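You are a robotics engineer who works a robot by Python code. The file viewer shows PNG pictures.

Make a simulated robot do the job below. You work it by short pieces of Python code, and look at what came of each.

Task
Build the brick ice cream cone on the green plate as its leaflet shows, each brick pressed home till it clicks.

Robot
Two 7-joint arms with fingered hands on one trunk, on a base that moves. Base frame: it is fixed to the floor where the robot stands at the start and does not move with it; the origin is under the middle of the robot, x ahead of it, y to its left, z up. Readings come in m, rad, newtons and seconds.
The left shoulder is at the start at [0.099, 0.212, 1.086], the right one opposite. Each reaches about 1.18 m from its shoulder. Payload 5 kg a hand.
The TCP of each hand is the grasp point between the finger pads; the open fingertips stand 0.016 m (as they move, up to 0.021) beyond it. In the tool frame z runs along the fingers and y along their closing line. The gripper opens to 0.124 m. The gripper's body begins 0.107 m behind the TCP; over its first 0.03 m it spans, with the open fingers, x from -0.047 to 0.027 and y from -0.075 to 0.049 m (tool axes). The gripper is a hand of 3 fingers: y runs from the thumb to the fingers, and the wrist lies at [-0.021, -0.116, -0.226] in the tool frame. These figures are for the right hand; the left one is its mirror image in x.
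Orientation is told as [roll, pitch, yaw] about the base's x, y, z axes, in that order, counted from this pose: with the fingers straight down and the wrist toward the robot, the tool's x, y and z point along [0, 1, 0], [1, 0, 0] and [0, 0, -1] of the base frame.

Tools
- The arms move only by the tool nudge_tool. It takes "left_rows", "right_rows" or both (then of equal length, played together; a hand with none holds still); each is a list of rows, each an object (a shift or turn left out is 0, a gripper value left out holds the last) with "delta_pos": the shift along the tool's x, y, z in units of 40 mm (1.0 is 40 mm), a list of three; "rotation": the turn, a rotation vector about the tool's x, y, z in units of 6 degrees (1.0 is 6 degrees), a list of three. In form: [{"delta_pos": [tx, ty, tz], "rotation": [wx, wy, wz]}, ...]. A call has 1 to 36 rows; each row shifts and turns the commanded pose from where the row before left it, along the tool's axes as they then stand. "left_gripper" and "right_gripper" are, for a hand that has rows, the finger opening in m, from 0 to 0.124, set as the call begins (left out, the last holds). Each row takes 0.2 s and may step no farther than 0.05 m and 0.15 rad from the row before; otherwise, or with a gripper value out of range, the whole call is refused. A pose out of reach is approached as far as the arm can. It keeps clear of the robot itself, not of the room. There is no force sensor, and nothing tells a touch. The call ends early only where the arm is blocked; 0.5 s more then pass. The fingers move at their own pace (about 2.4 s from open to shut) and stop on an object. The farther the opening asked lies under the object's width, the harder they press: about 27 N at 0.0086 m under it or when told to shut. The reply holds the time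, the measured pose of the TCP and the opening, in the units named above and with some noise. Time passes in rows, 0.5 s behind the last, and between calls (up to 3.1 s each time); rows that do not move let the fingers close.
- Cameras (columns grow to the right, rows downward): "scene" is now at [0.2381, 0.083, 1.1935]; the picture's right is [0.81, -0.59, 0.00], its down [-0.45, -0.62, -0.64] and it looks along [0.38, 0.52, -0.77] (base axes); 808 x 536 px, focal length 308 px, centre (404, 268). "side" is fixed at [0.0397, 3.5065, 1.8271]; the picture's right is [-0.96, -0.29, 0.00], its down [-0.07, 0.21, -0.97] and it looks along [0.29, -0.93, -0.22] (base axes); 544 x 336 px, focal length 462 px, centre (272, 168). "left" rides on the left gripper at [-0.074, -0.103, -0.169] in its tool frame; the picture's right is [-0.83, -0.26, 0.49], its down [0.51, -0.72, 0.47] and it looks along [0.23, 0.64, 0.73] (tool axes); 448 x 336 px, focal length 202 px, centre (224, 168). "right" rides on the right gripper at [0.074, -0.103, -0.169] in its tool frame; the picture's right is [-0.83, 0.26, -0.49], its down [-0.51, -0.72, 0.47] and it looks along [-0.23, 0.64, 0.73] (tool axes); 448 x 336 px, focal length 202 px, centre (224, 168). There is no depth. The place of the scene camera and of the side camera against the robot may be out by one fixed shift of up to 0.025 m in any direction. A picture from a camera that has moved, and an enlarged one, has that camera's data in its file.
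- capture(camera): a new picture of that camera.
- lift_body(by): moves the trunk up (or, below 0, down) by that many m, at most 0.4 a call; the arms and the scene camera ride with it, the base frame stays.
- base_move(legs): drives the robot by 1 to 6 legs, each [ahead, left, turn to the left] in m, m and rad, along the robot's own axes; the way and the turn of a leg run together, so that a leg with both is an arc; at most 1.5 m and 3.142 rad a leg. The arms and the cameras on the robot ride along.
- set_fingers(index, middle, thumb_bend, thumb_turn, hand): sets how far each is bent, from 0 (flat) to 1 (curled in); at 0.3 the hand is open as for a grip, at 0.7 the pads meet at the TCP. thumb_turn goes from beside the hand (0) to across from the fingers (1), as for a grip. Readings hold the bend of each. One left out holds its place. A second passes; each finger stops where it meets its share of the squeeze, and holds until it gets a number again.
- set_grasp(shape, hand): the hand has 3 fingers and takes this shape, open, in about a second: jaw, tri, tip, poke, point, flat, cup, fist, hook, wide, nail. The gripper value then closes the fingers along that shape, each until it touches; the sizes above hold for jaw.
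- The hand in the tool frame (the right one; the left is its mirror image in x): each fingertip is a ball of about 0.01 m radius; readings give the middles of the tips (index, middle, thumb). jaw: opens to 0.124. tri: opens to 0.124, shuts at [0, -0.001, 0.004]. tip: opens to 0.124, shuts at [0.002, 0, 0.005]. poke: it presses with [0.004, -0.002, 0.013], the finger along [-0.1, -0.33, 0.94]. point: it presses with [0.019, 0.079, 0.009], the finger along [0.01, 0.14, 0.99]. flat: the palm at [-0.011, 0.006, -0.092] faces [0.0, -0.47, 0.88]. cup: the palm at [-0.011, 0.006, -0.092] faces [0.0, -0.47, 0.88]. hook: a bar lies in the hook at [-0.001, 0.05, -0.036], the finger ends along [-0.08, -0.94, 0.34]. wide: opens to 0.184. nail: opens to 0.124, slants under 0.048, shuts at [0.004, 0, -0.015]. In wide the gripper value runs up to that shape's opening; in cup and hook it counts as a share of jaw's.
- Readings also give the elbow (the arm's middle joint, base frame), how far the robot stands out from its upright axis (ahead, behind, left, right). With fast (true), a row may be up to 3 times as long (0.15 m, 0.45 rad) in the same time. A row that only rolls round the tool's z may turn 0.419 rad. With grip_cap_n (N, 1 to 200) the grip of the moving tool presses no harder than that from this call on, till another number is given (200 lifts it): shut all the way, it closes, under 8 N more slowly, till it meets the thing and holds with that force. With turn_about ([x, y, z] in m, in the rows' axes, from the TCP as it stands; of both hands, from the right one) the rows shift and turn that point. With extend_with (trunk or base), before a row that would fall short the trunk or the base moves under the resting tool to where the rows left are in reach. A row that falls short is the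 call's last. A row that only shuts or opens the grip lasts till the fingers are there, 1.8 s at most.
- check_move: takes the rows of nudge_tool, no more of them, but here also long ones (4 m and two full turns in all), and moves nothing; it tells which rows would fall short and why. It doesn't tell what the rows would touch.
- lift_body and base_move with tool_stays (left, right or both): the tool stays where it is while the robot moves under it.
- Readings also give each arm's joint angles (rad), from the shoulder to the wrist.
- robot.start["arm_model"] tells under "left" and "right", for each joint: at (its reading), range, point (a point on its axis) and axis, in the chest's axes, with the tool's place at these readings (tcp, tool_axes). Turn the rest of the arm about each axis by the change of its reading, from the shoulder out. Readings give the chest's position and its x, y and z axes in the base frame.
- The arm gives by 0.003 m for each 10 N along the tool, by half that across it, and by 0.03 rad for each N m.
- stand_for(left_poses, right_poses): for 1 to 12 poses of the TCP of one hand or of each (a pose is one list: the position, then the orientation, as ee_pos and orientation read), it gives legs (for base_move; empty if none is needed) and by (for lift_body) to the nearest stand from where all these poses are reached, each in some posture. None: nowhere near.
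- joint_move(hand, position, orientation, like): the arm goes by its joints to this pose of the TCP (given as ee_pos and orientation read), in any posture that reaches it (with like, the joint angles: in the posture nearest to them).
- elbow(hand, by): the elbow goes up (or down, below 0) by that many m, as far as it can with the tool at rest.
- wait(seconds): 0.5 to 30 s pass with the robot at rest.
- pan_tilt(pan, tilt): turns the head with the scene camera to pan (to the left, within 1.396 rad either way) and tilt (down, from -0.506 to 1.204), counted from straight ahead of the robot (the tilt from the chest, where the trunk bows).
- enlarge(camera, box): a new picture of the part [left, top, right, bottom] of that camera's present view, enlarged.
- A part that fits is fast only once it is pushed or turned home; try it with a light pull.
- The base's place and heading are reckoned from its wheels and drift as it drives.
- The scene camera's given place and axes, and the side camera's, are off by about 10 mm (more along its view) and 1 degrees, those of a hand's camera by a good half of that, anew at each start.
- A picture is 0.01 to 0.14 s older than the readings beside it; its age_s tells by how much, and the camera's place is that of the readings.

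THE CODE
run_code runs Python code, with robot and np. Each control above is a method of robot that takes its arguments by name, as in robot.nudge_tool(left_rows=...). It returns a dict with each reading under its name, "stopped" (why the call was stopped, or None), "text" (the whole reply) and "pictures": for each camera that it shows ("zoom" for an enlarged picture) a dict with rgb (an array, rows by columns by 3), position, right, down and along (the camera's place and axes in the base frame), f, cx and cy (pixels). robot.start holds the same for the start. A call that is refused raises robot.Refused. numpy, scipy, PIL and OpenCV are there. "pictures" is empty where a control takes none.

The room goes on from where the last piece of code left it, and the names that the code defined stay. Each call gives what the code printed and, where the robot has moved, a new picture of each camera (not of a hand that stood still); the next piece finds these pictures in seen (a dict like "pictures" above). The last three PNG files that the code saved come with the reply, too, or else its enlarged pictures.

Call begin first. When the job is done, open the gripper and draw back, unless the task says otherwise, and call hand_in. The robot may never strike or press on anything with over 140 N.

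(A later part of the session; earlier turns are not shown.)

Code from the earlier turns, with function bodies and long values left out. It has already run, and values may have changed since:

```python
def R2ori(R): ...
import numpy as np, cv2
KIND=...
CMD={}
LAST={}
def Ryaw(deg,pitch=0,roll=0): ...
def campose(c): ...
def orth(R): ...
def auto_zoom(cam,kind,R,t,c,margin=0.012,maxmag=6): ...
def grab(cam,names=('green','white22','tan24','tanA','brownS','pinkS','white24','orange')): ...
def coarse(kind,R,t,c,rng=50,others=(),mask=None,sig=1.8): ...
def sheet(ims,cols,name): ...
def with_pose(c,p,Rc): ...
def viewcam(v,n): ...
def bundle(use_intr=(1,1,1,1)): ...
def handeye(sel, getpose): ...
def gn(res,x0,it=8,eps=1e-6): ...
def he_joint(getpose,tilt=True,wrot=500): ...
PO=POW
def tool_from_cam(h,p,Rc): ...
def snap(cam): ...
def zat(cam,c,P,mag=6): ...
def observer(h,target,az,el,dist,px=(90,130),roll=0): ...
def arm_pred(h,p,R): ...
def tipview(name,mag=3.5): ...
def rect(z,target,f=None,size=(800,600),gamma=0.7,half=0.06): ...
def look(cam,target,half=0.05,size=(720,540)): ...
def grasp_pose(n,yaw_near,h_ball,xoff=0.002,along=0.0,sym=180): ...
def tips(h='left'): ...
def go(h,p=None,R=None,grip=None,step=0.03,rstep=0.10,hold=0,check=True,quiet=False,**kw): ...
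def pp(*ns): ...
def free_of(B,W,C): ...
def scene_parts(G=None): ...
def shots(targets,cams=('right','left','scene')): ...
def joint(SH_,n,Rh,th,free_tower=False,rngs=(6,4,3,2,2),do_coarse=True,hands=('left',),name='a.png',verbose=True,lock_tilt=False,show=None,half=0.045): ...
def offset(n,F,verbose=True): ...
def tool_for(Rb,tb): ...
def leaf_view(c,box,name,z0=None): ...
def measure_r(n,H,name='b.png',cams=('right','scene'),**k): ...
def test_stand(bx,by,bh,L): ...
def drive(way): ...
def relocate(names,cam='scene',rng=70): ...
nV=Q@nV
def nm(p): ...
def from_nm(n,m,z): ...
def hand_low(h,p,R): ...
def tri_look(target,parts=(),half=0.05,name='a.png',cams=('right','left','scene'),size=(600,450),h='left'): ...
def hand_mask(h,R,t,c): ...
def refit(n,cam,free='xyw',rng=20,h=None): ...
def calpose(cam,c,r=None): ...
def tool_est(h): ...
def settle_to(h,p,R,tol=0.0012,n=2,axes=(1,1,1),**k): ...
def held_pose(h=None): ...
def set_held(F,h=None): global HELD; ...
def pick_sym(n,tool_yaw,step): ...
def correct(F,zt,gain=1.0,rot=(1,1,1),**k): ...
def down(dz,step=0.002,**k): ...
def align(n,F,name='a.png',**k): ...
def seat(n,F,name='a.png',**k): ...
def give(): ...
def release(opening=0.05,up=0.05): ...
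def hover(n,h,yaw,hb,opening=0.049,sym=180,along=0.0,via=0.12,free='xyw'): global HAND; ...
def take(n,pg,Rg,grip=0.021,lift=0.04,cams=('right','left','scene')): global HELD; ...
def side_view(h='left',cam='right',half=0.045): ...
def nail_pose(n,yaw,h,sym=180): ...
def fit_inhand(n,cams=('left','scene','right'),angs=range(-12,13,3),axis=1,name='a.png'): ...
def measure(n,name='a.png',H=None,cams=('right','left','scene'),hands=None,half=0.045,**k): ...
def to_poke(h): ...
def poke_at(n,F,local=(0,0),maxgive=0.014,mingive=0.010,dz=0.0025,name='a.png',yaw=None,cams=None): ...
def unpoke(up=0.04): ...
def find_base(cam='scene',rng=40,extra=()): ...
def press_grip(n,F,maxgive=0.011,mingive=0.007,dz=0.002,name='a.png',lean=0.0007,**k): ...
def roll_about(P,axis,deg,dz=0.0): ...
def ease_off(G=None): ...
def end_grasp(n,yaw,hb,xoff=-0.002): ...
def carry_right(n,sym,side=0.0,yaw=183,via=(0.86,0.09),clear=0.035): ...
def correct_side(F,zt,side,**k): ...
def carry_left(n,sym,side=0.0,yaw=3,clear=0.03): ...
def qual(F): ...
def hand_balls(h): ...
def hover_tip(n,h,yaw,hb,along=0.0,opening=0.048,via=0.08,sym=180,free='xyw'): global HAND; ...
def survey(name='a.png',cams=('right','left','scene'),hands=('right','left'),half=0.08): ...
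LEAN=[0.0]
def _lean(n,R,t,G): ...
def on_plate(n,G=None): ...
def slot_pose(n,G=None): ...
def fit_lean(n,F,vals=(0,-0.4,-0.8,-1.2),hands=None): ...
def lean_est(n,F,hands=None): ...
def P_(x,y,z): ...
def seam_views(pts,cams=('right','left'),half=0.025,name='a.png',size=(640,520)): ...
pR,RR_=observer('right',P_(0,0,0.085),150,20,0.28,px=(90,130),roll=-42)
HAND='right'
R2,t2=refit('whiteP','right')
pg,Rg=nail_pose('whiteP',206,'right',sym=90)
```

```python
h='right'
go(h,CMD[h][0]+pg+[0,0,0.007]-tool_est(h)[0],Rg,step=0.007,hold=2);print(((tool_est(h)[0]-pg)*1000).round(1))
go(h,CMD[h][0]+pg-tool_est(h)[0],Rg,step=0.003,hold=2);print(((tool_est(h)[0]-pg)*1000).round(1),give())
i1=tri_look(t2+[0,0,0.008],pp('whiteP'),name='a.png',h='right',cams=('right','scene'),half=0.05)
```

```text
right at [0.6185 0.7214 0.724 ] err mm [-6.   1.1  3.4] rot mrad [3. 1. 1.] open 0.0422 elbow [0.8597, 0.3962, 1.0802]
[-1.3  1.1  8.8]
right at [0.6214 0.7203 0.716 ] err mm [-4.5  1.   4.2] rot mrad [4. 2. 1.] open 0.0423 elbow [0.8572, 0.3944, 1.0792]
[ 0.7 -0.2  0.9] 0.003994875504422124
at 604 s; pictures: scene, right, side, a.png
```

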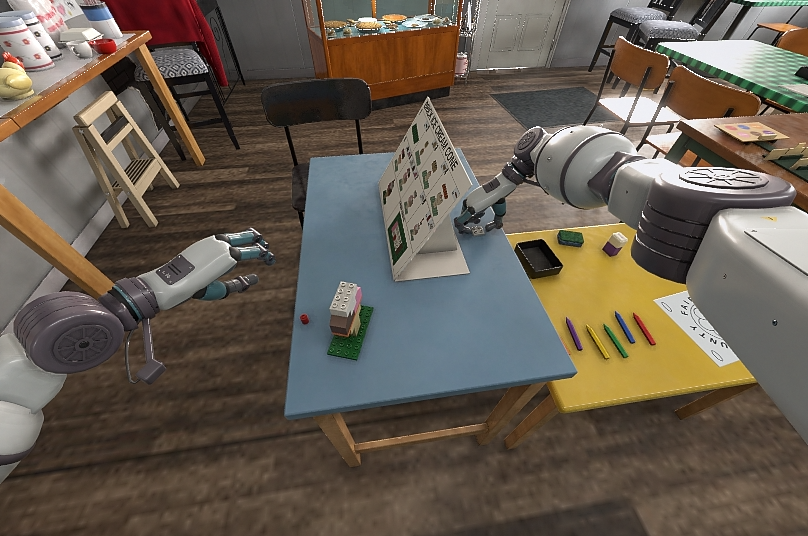

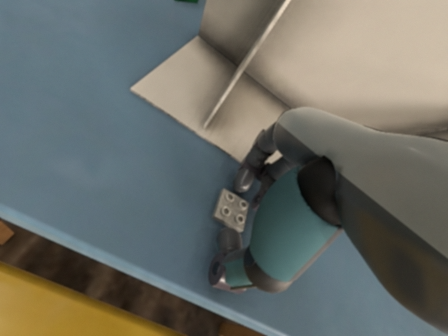

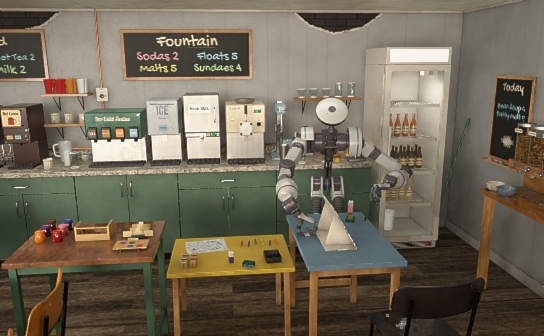

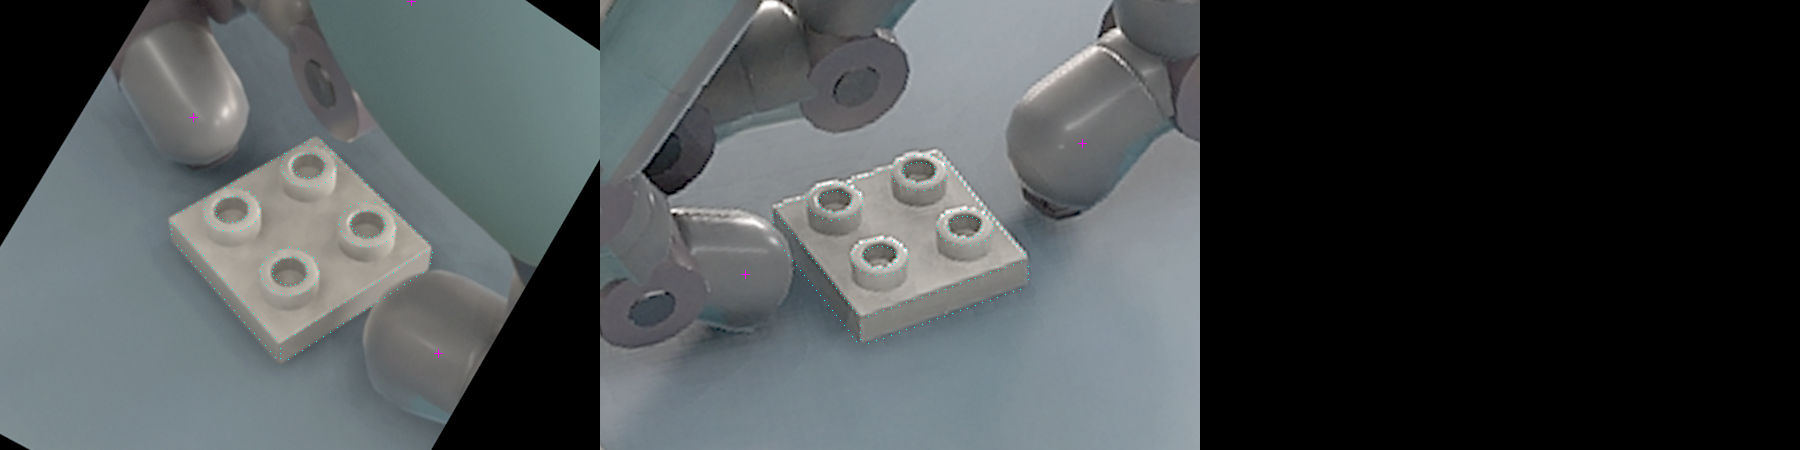

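```python
down(0.0008,quiet=True);print(((tool_est(h)[0]-pg)*1000).round(1))
go(h,grip=0.0,hold=6,grip_cap_n=10);print(LAST['r']['right_fingertips'])
i1=tri_look(t2+[0,0,0.008],pp('whiteP'),name=None,h='right',cams=('right','scene'),half=0.05)
pm,Rm=tool_est(h);HELD=(Rm.T@PO['whiteP'][0],Rm.T@(PO['whiteP'][1]-pm))
go(h,CMD[h][0]+[0,0,0.012],step=0.003,hold=1)
go(h,CMD[h][0]+[0,0,0.016],step=0.008,hold=1)
i2=tri_look(held_pose()[1]+[0,0,0.008],[(KIND['whiteP'],*held_pose())],name=None,h='right',cams=('right','scene'),half=0.05);sheet(i1+i2,2,'a.png')
```

```text
[-0.3 -0.1  0.1]
right at [0.6195 0.7211 0.7155] err mm [-6.4  1.8  4.5] rot mrad [ 4. -0.  1.] open 0.0245 elbow [0.8561, 0.3934, 1.0753]
[[0.0045, 0.0213, -0.0139], [-0.0128, -0.0029, -0.0687], [0.0027, -0.0246, -0.0153]]
right at [0.6201 0.723  0.7266] err mm [-5.8  3.7  3.6] rot mrad [3. 1. 1.] open 0.0244 elbow [0.8611, 0.398, 1.0837]
right at [0.62   0.721  0.7415] err mm [-5.9  1.7  2.5] rot mrad [ 4. -0.  1.] open 0.0244 elbow [0.87, 0.3965, 1.0974]
at 609 s; pictures: scene, right, side, a.png
```

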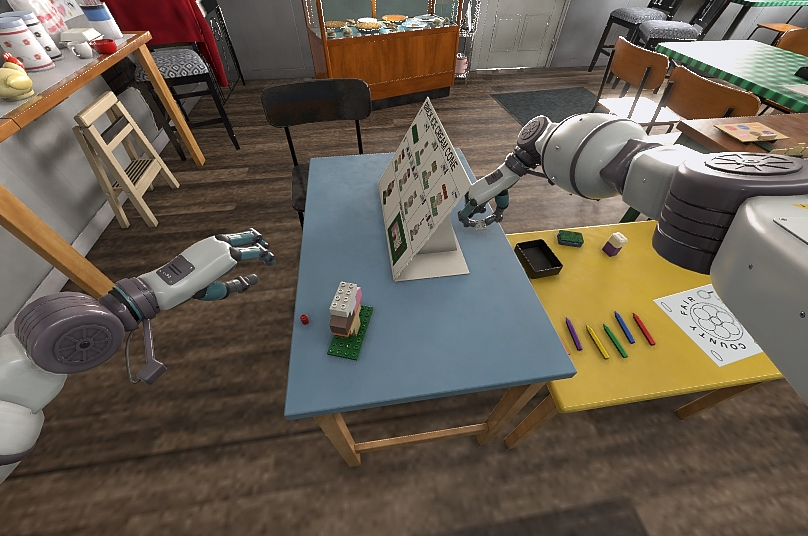

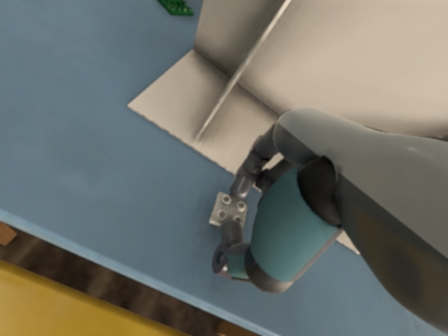

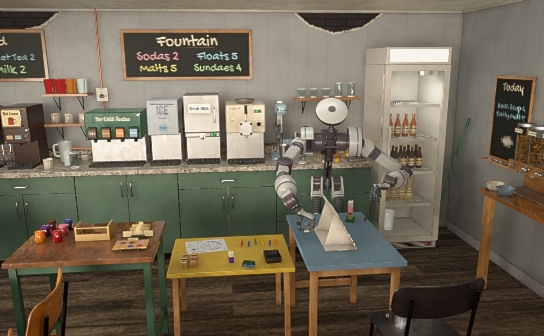

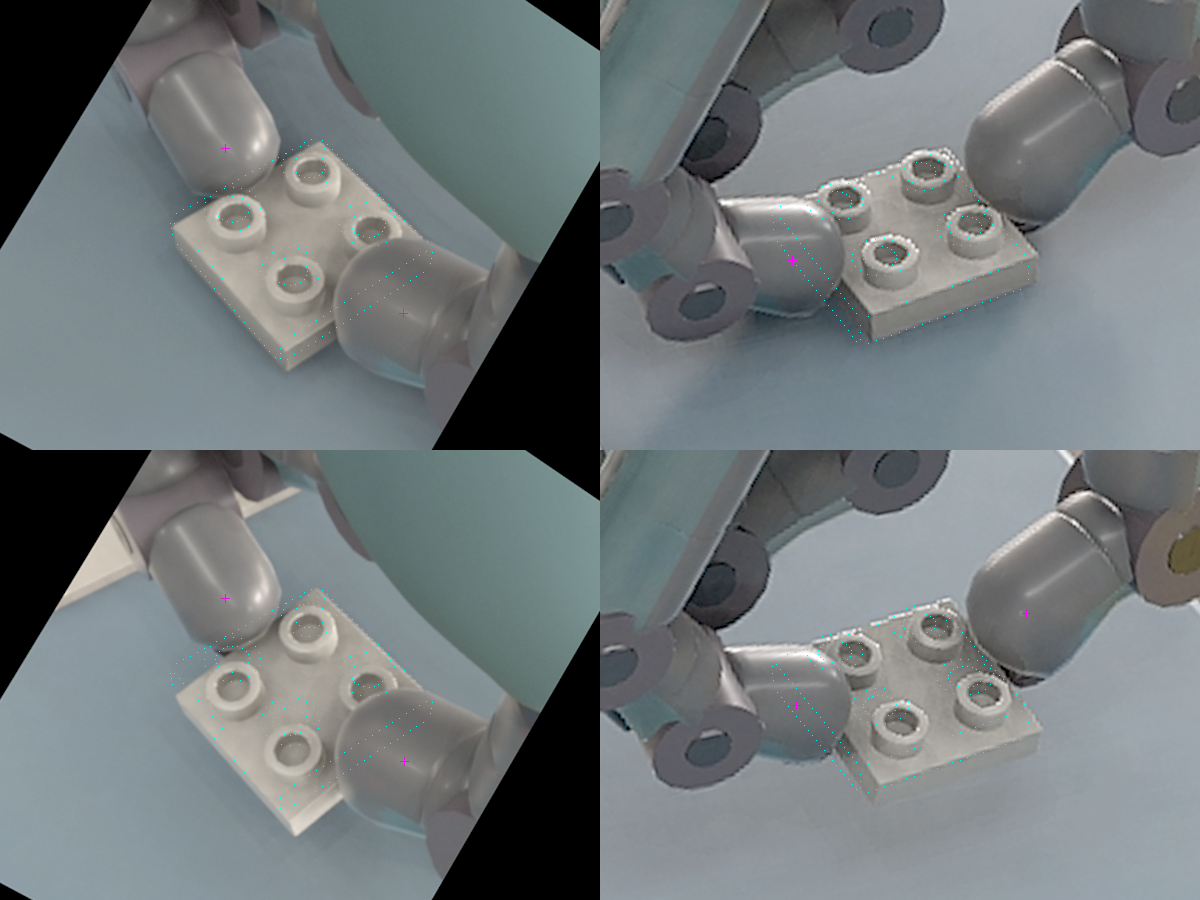

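```python
H0=HELD
HELD=fit_inhand('whiteP',cams=('right','scene'),angs=range(-28,29,4),name='a.png')
```

```text
in hand -20 [(210, 244, 0.34)] shift in tool mm [-0.5 -1.8  1.8] turn in tool deg [ -2.3 -12.1  -1.5]
at 609 s; pictures: a.png
```

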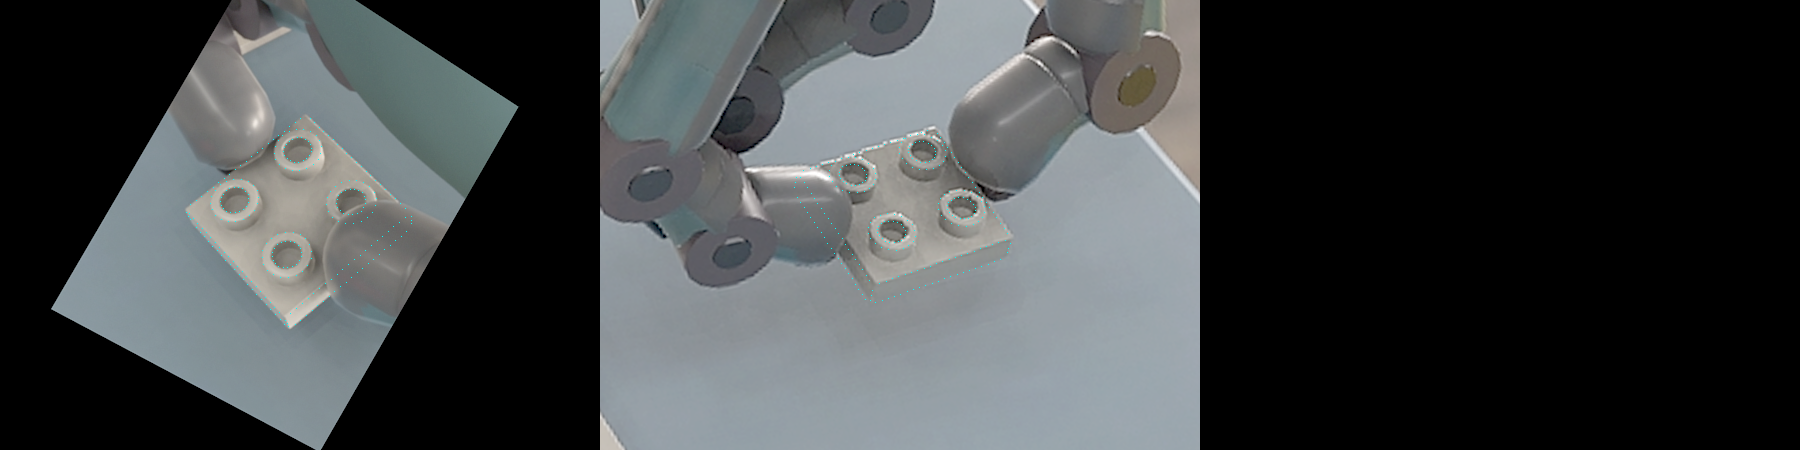

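```python
LAST['r']=robot.wait(seconds=3)
H1=HELD
HELD=fit_inhand('whiteP',cams=('right','scene'),angs=range(-4,5,4),name='a.png')
print(LAST['r']['right_fingertips'],HELD[1])
c=snap('scene');th=held_pose()[1]
sheet([rect(zat('scene',c,th,mag=6),th,half=0.035,size=(800,600))['rgb'],rect(zat('right',snap('right'),th,mag=5),th,half=0.035,size=(800,600))['rgb']],2,'b.png')
```

```text
in hand -4 [(209, 242, 0.32)] shift in tool mm [ 0. -0. -0.] turn in tool deg [ 0.1 -0.   0.1]
[[0.0052, 0.0204, -0.0148], [-0.0135, -0.0028, -0.0705], [0.0027, -0.0246, -0.0153]] [ 0.0036 -0.0018 -0.0032]
at 612 s; pictures: scene, side, a.png, b.png
```

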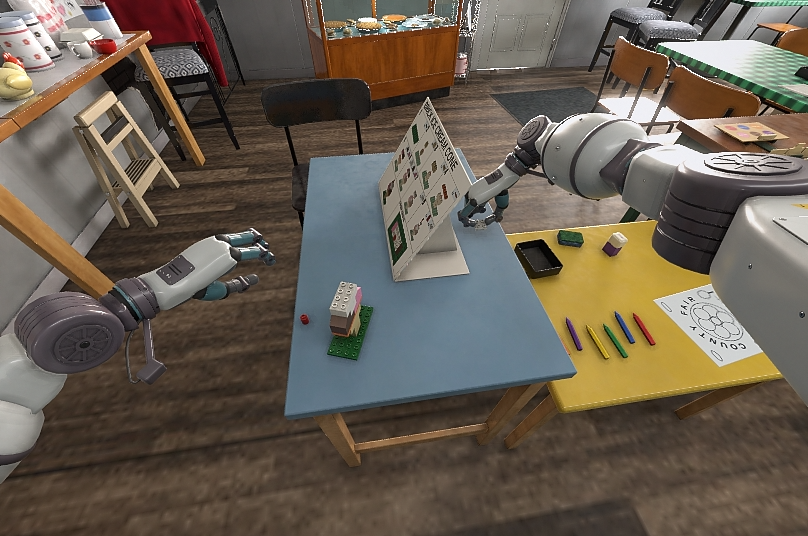

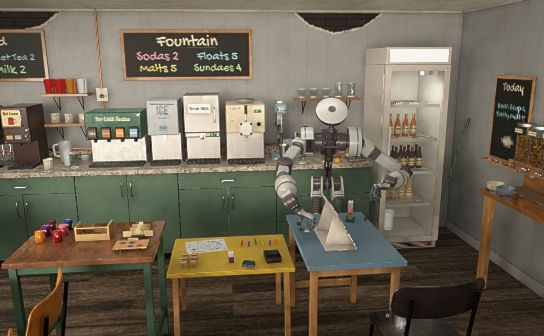

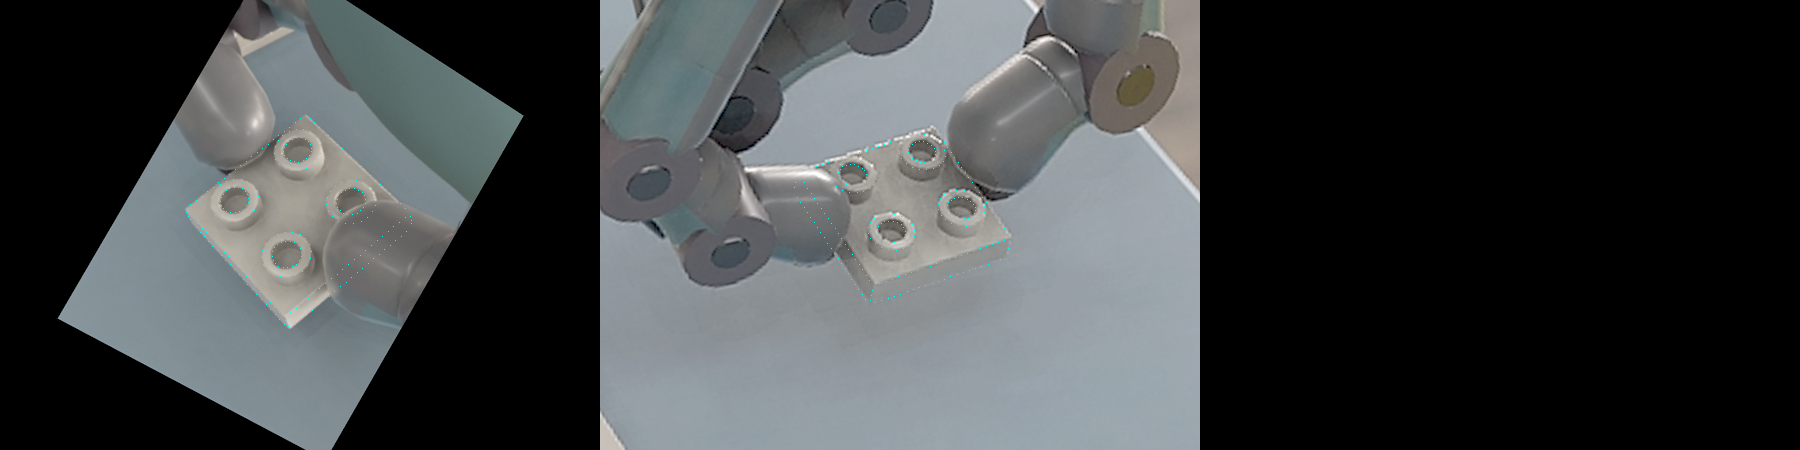

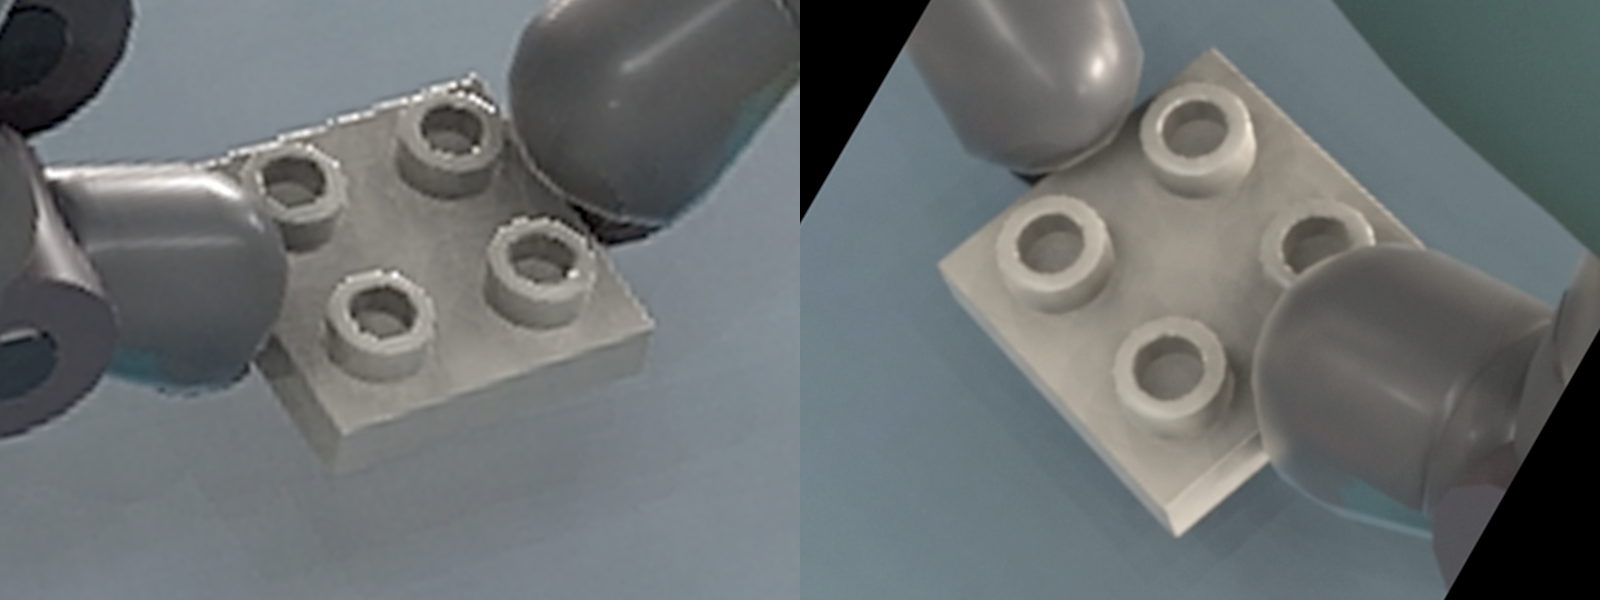

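```python
go('right',from_nm(0.90,0.39,0.775),Ryaw(206),step=0.01)
go('right',from_nm(0.90,0.24,0.79),Ryaw(206),step=0.012)
go('right',from_nm(0.87,0.12,0.80),Ryaw(198),step=0.012)
go('right',from_nm(0.74,0.10,0.81),Ryaw(186),step=0.012,hold=1)
HELD=fit_inhand('whiteP',cams=('right','scene'),angs=range(-4,5,4),name='a.png')
```

```text
right at [0.647  0.7234 0.7798] err mm [-4.5  0.9  4.8] rot mrad [ 4. -0.  5.] open 0.0244 elbow [0.9073, 0.3973, 1.1179]
right at [0.7086 0.5882 0.7924] err mm [-4.6  2.4  2.4] rot mrad [6. 1. 5.] open 0.0244 elbow [1.0871, 0.3443, 1.1541]
right at [0.7323 0.4681 0.803 ] err mm [-2.9  4.   3. ] rot mrad [ 1. -3.  3.] open 0.0244 elbow [1.1744, 0.2815, 1.1742]
right at [0.6206 0.3939 0.8121] err mm [-4.3  1.5  2.1] rot mrad [5. 6. 5.] open 0.0241 elbow [1.1328, 0.3192, 1.1967]
  in hand -4 [(203, 242, 0.33)] shift in tool mm [-1.   0.8  1.2] turn in tool deg [ 0.3 -1.8 -1.5]
at 622 s; pictures: scene, right, side, a.png
```

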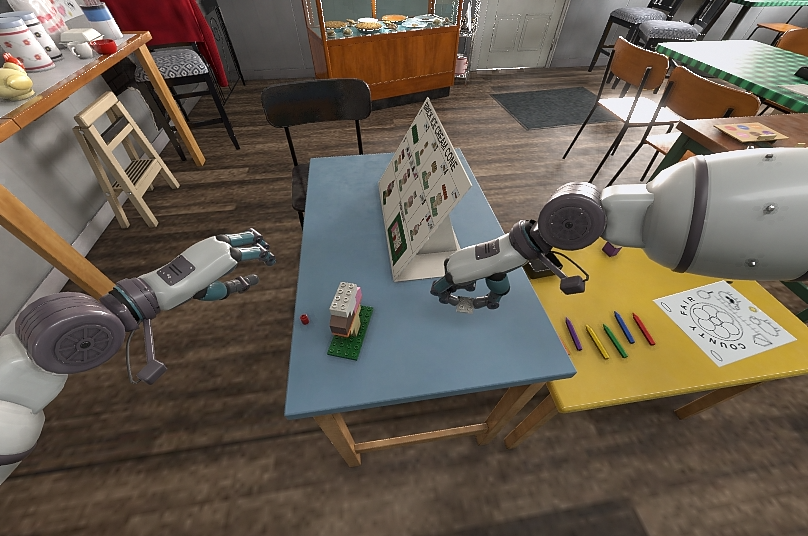

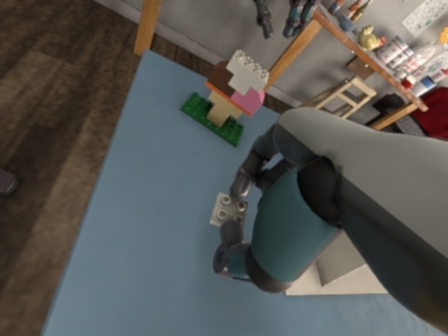

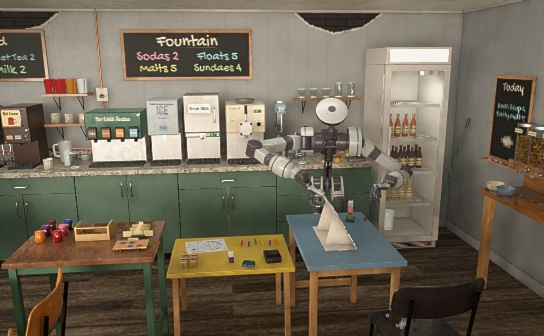

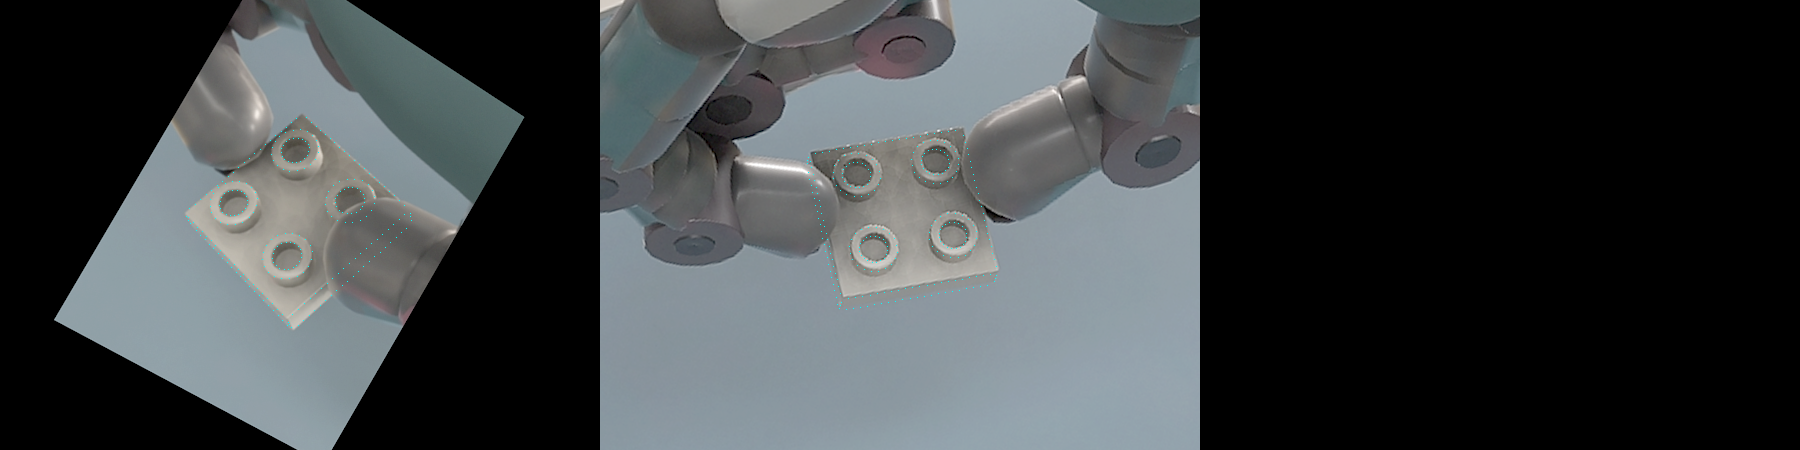

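```python
print('yaw off',pick_sym('whiteP',183,90))
pL,RL=observer('left',P_(0,0,0.10),52,21,0.28,px=(358,130),roll=38);go('left',pL,RL,hold=1)
Rs,ts=slot_pose('whiteP');pt_,Rt_=tool_for(Rs,ts+[0,0,0.011]);print(pt_,np.degrees(R2ori(Rt_)))
go('right',from_nm(0.70,0.09,pt_[2]+0.025),Rt_,step=0.012,rstep=0.04)
go('right',pt_+[0,0,0.025],Rt_,step=0.012,hold=2)
HELD=fit_inhand('whiteP',cams=('right','scene','left'),angs=range(-4,5,4),name='b.png')
pt_,Rt_=tool_for(Rs,ts+[0,0,0.012])
e=CMD['right'][0]-tool_est('right')[0];go('right',pt_+e*[1,1,0],Rt_,step=0.008,hold=2)
F=measure('whiteP');set_held(F)
```

```text
yaw off 0.8838420377336433
left at [0.2317 0.324  0.8806] err mm [ 3.2  1.1 -0.5] rot mrad [-4.  3. 10.] open 0.0303 elbow [0.07, -0.328, 0.9326]
[0.3996 0.3268 0.8566] [  13.6534    2.4377 -177.8838]
right at [0.5903 0.3694 0.8849] err mm [-2.3  2.6  3.3] rot mrad [2. 1. 4.] open 0.0241 elbow [1.1046, 0.3341, 1.2226]
right at [0.3969 0.3276 0.8847] err mm [-2.7  0.8  3.1] rot mrad [2. 1. 6.] open 0.024 elbow [0.9219, 0.4004, 1.2333]
  in hand -4 [(216, 245, 0.37)] shift in tool mm [ 1.  -0.6 -1. ] turn in tool deg [-0.1 -0.6  2.4]
right at [0.3989 0.3294 0.8587] err mm [-2.6  2.5  2.3] rot mrad [1. 7. 2.] open 0.024 elbow [0.9231, 0.4037, 1.2124]
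  fit {'rS': '1051/1581', 'rH': '393/474', 'lS': '2023/2529', 'lH': '220/260', 'sS': '3142/3702', 'sH': '482/504'} plate moved mm [-0.18 -0.88] deg -0.01
  whiteP offset mm (x,y,z) [-0.07  2.44 13.18] turn deg [0.51 0.46 0.02]
at 630 s; pictures: scene, right, left, side, b.png, a.png
```

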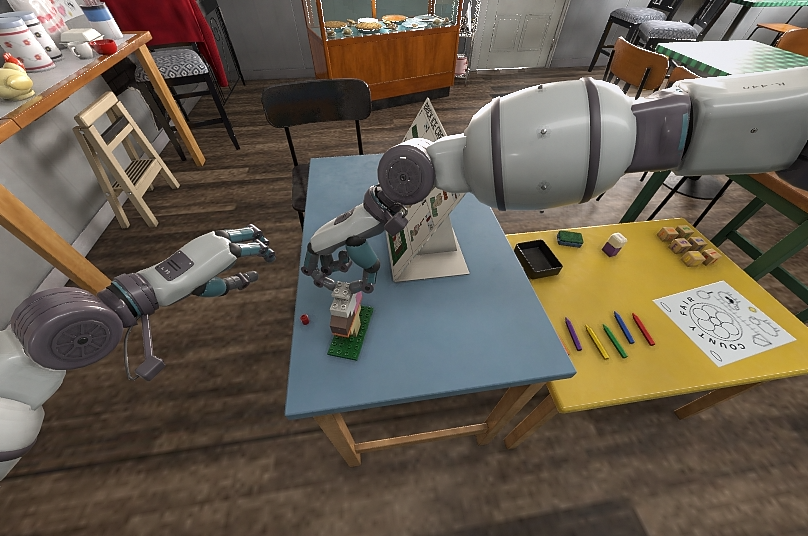

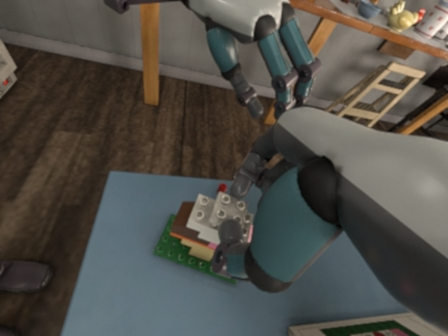

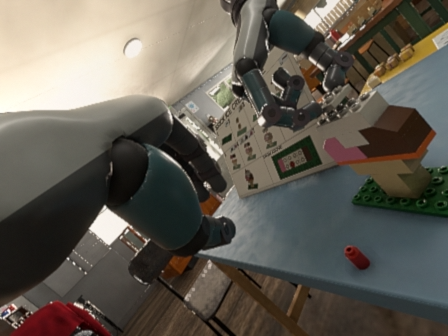

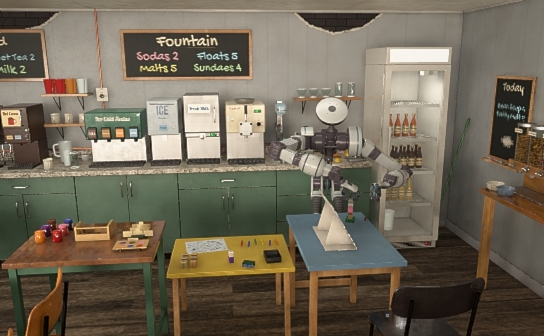

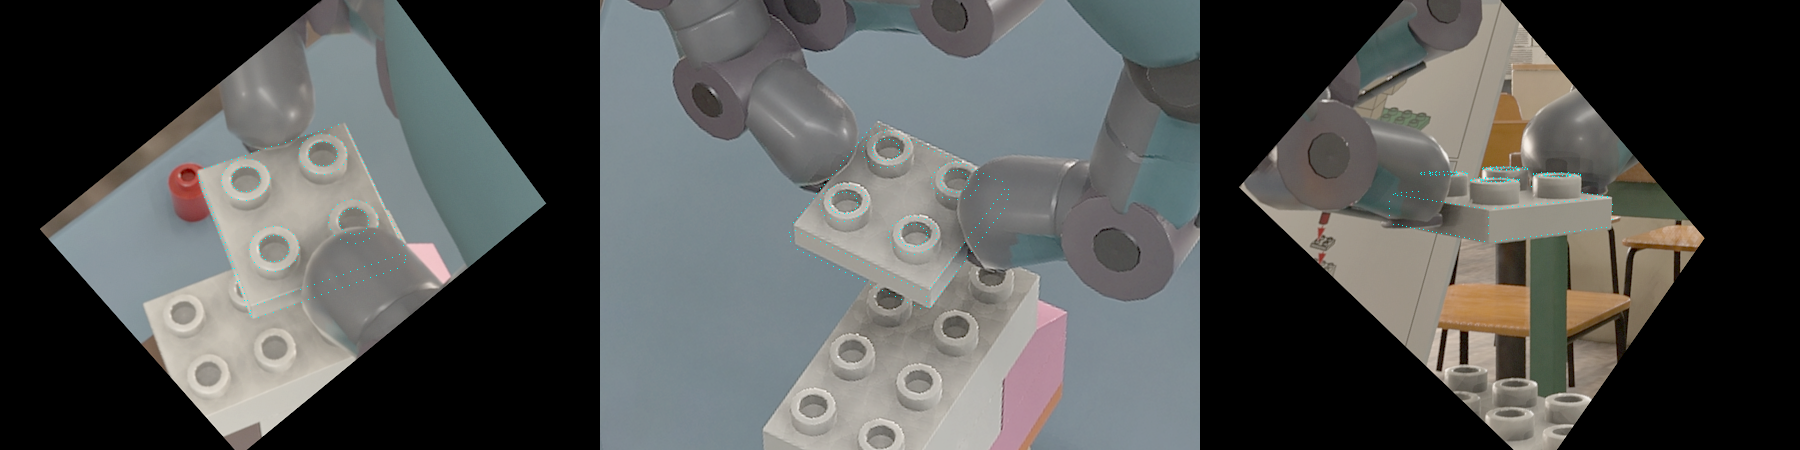

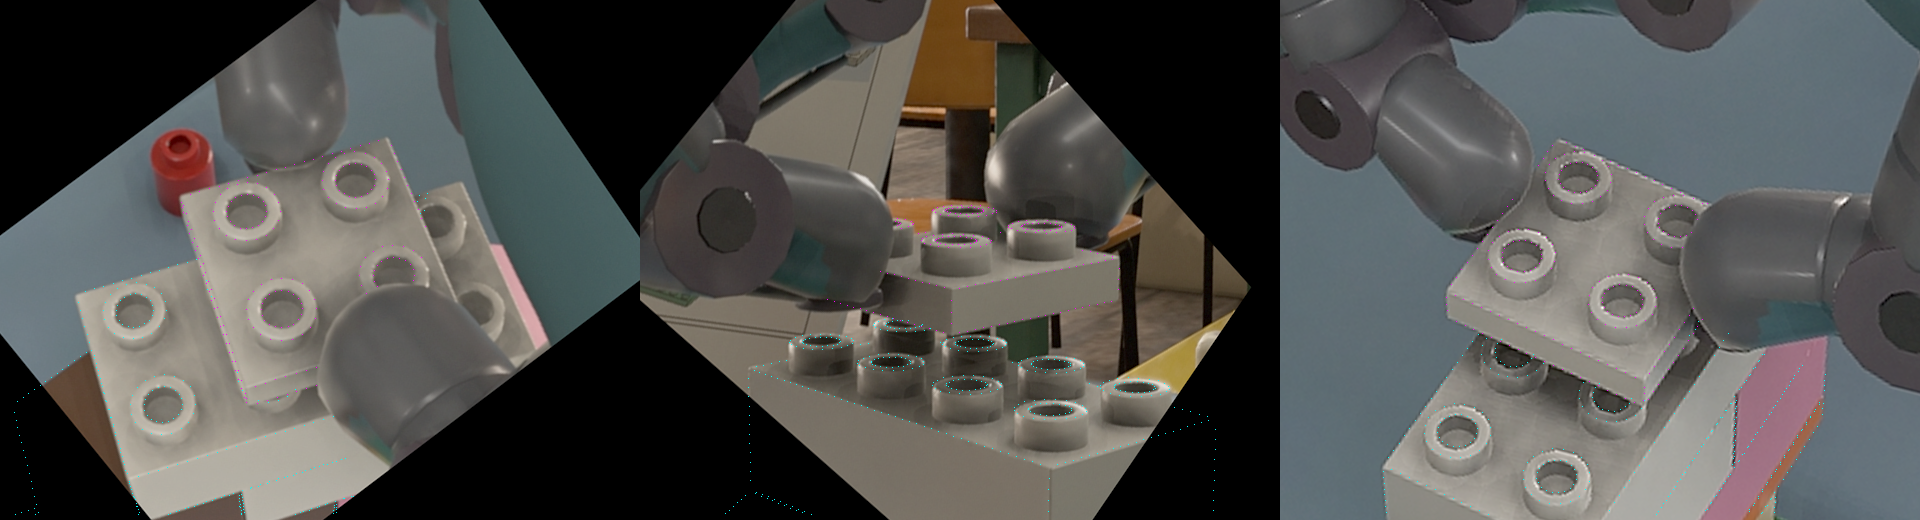

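```python
LEAN[0]=0.3
F=measure('whiteP');set_held(F)
F=align('whiteP',F)
F=seat('whiteP',F);print(give())
```

```text
fit {'rS': '1238/1599', 'rH': '390/476', 'lS': '2080/2536', 'lH': '220/260', 'sS': '3145/3698', 'sH': '486/504'} plate moved mm [-0.22 -0.55] deg -0.01
  whiteP offset mm (x,y,z) [-0.09  2.5  13.14] turn deg [0.27 0.48 0.03]
  fit {'rS': '1202/1517', 'rH': '390/487', 'lS': '1949/2392', 'lH': '228/272', 'sS': '3240/3778', 'sH': '492/514'} plate moved mm [-0.01 -0.37] deg 0.00
  whiteP offset mm (x,y,z) [-0.52 -0.07  8.43] turn deg [0.3  0.45 0.02]
  fit {'rS': '1242/1559', 'rH': '406/488', 'lS': '1793/2172', 'lH': '259/290', 'sS': '3251/3814', 'sH': '490/514'} plate moved mm [-0.27  0.07] deg 0.02
  whiteP offset mm (x,y,z) [0.49 0.28 4.46] turn deg [ 0.33  0.41 -0.01]
right at [0.3991 0.3263 0.8492] err mm [-2.6  2.   3.8] rot mrad [1. 5. 2.] open 0.0241 elbow [0.918, 0.4025, 1.2083]
  fit {'rS': '1220/1552', 'rH': '408/484', 'lS': '1786/2176', 'lH': '269/316', 'sS': '3348/3856', 'sH': '496/512'} plate moved mm [-0.5  -0.14] deg -0.11
  whiteP offset mm (x,y,z) [ 0.04 -0.02  3.77] turn deg [-0.09  0.37 -0.01]
right at [0.3978 0.3266 0.8481] err mm [-3.8  2.3  3.8] rot mrad [1. 7. 3.] open 0.0239 elbow [0.9188, 0.4032, 1.2051]
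  fit {'rS': '1175/1567', 'rH': '397/476', 'lS': '1745/2173', 'lH': '258/313', 'sS': '3333/3870', 'sH': '493/512'} plate moved mm [-1.24 -0.13] deg -0.10
  whiteP offset mm (x,y,z) [-0.   -0.06  3.45] turn deg [-1.24  0.81 -0.02]
  seated
0.004402012022863722
at 633 s; pictures: scene, right, side, a.png
```

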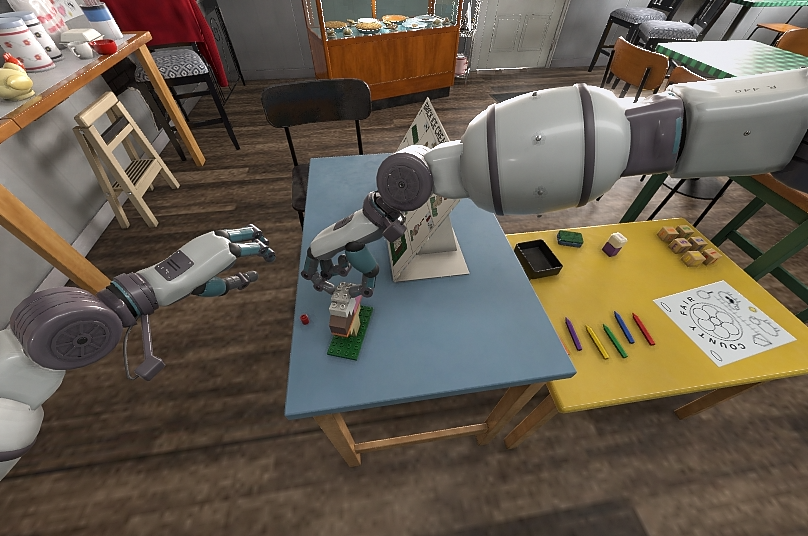

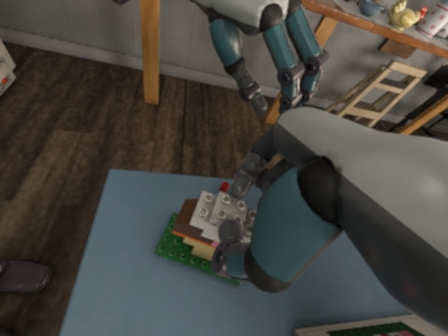

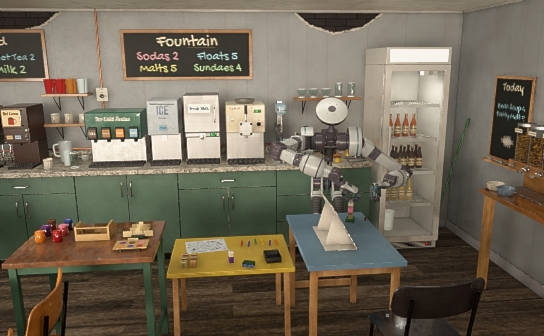

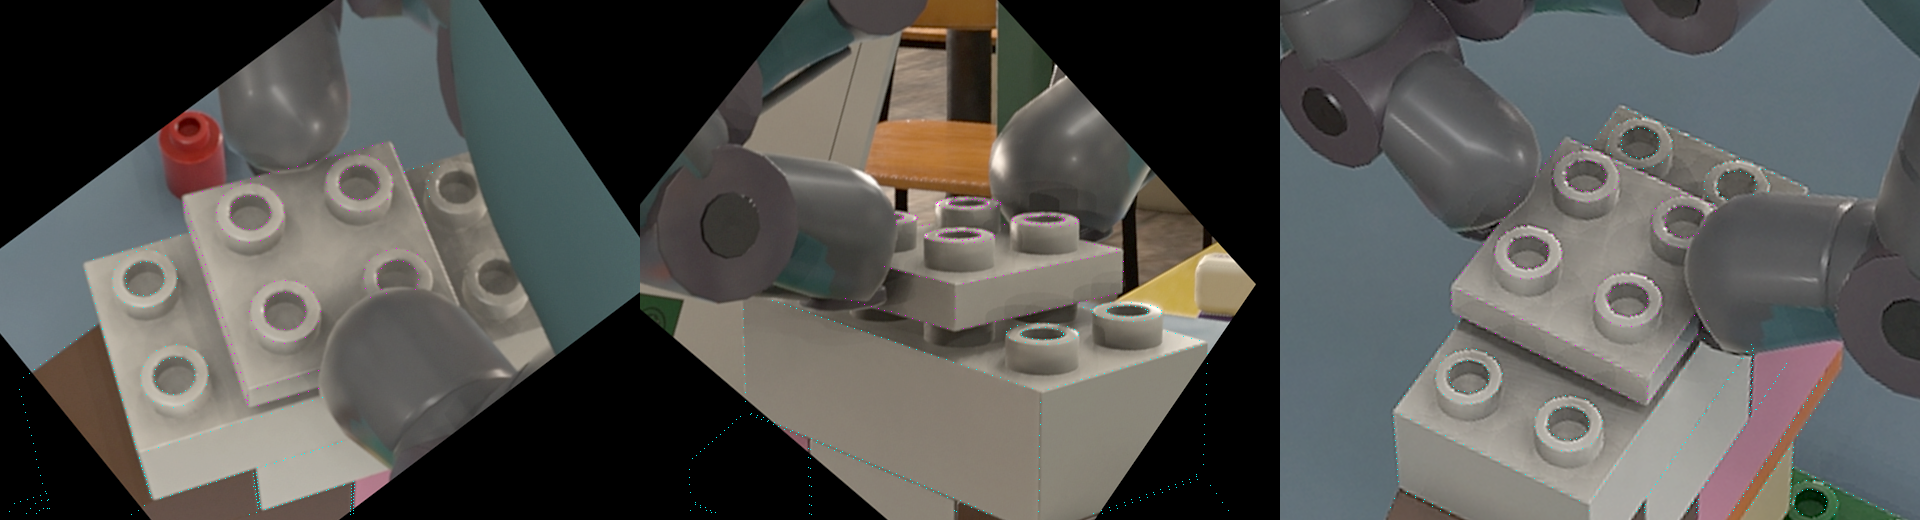

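```python
PO['green']=F['G']
for i in range(2):
    down(0.0015,quiet=True);F=measure('whiteP',verbose=False);set_held(F);print(((tool_est(HAND)[0]-CMD[HAND][0])*1000).round(1))
    if np.abs(F['rv'][:2]).max()>0.05: break
```

```text
whiteP offset mm (x,y,z) [-0.01 -0.05  3.37] turn deg [-1.59  0.93 -0.05]
[-4.8  1.7  5.7]
  whiteP offset mm (x,y,z) [-0.01 -0.06  2.95] turn deg [-3.32  1.31 -0.02]
[-3.6  1.6  5.2]
at 634 s; pictures: scene, side, a.png
```

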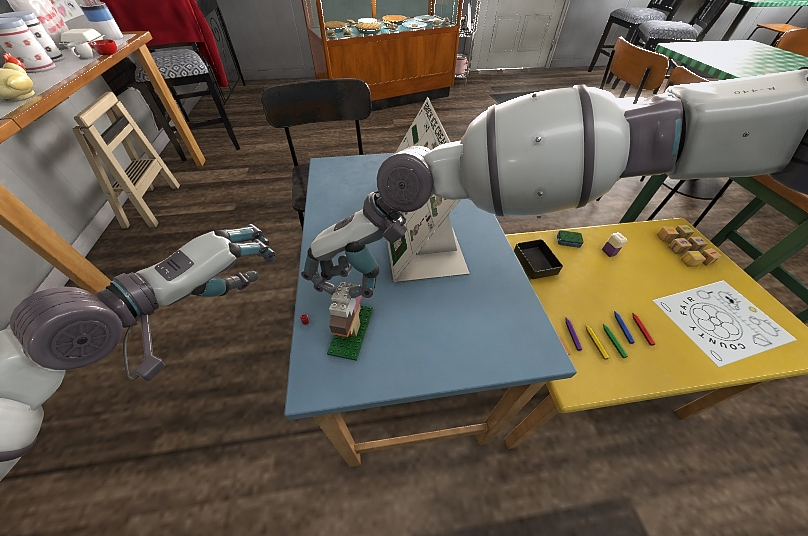

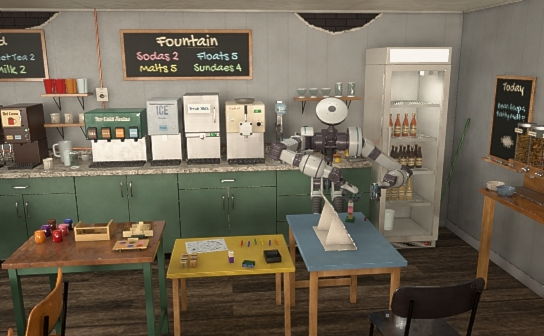

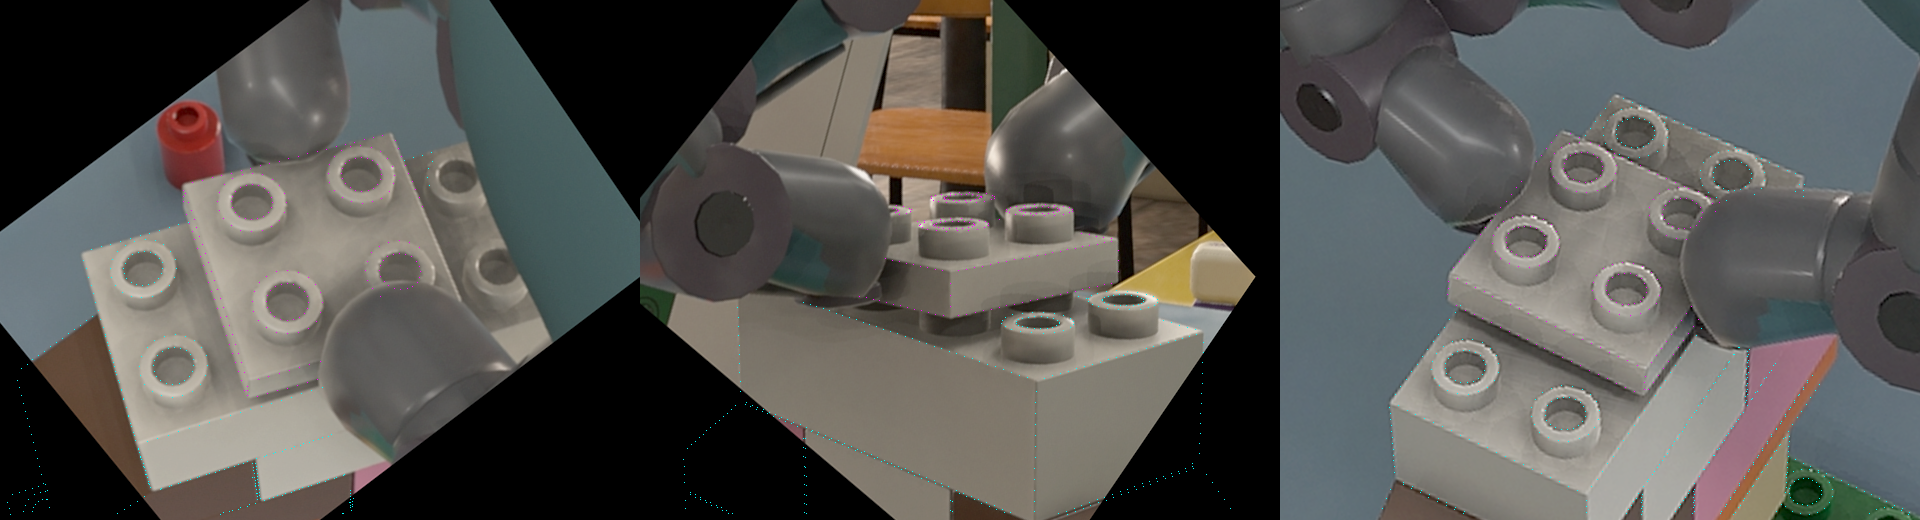

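```python
go(HAND,CMD[HAND][0]+[0,0,0.002],step=0.002,hold=2,quiet=True)
go(HAND,grip=0.044,hold=4,quiet=True)
go(HAND,CMD[HAND][0]+[0,0,0.055],step=0.008,hold=1)
go(HAND,CMD[HAND][0]+[0,0,0.01],Ryaw(183),hold=1,grip_cap_n=200)
to_poke('right')
find_base(extra=())
F=measure('whiteP',H=F['H']);PO['green']=F['G']
```

```text
right at [0.399  0.3265 0.8992] err mm [-2.6  2.2  0.9] rot mrad [3. 3. 4.] open 0.0437 elbow [0.9294, 0.4018, 1.2334]
right at [0.398  0.3262 0.9098] err mm [-3.6  1.9  1.5] rot mrad [-2.  2.  3.] open 0.0437 elbow [0.925, 0.3935, 1.293]
  poke tip [0.0039, 0.0013, 0.004]
  base moved [ 0.5 -0.6  0. ] deg -0.01 [(1014, 1055, 0.21)]
  fit {'rS': '2252/2970', 'rH': '574/590', 'lS': '1807/2209', 'lH': '305/404', 'sS': '3495/4130', 'sH': '564/578'} plate moved mm [-0.3  -0.37] deg 0.11
  whiteP offset mm (x,y,z) [ 0.01 -0.06  2.56] turn deg [-4.15  1.57  0.09]
at 643 s; pictures: scene, right, side, a.png
```

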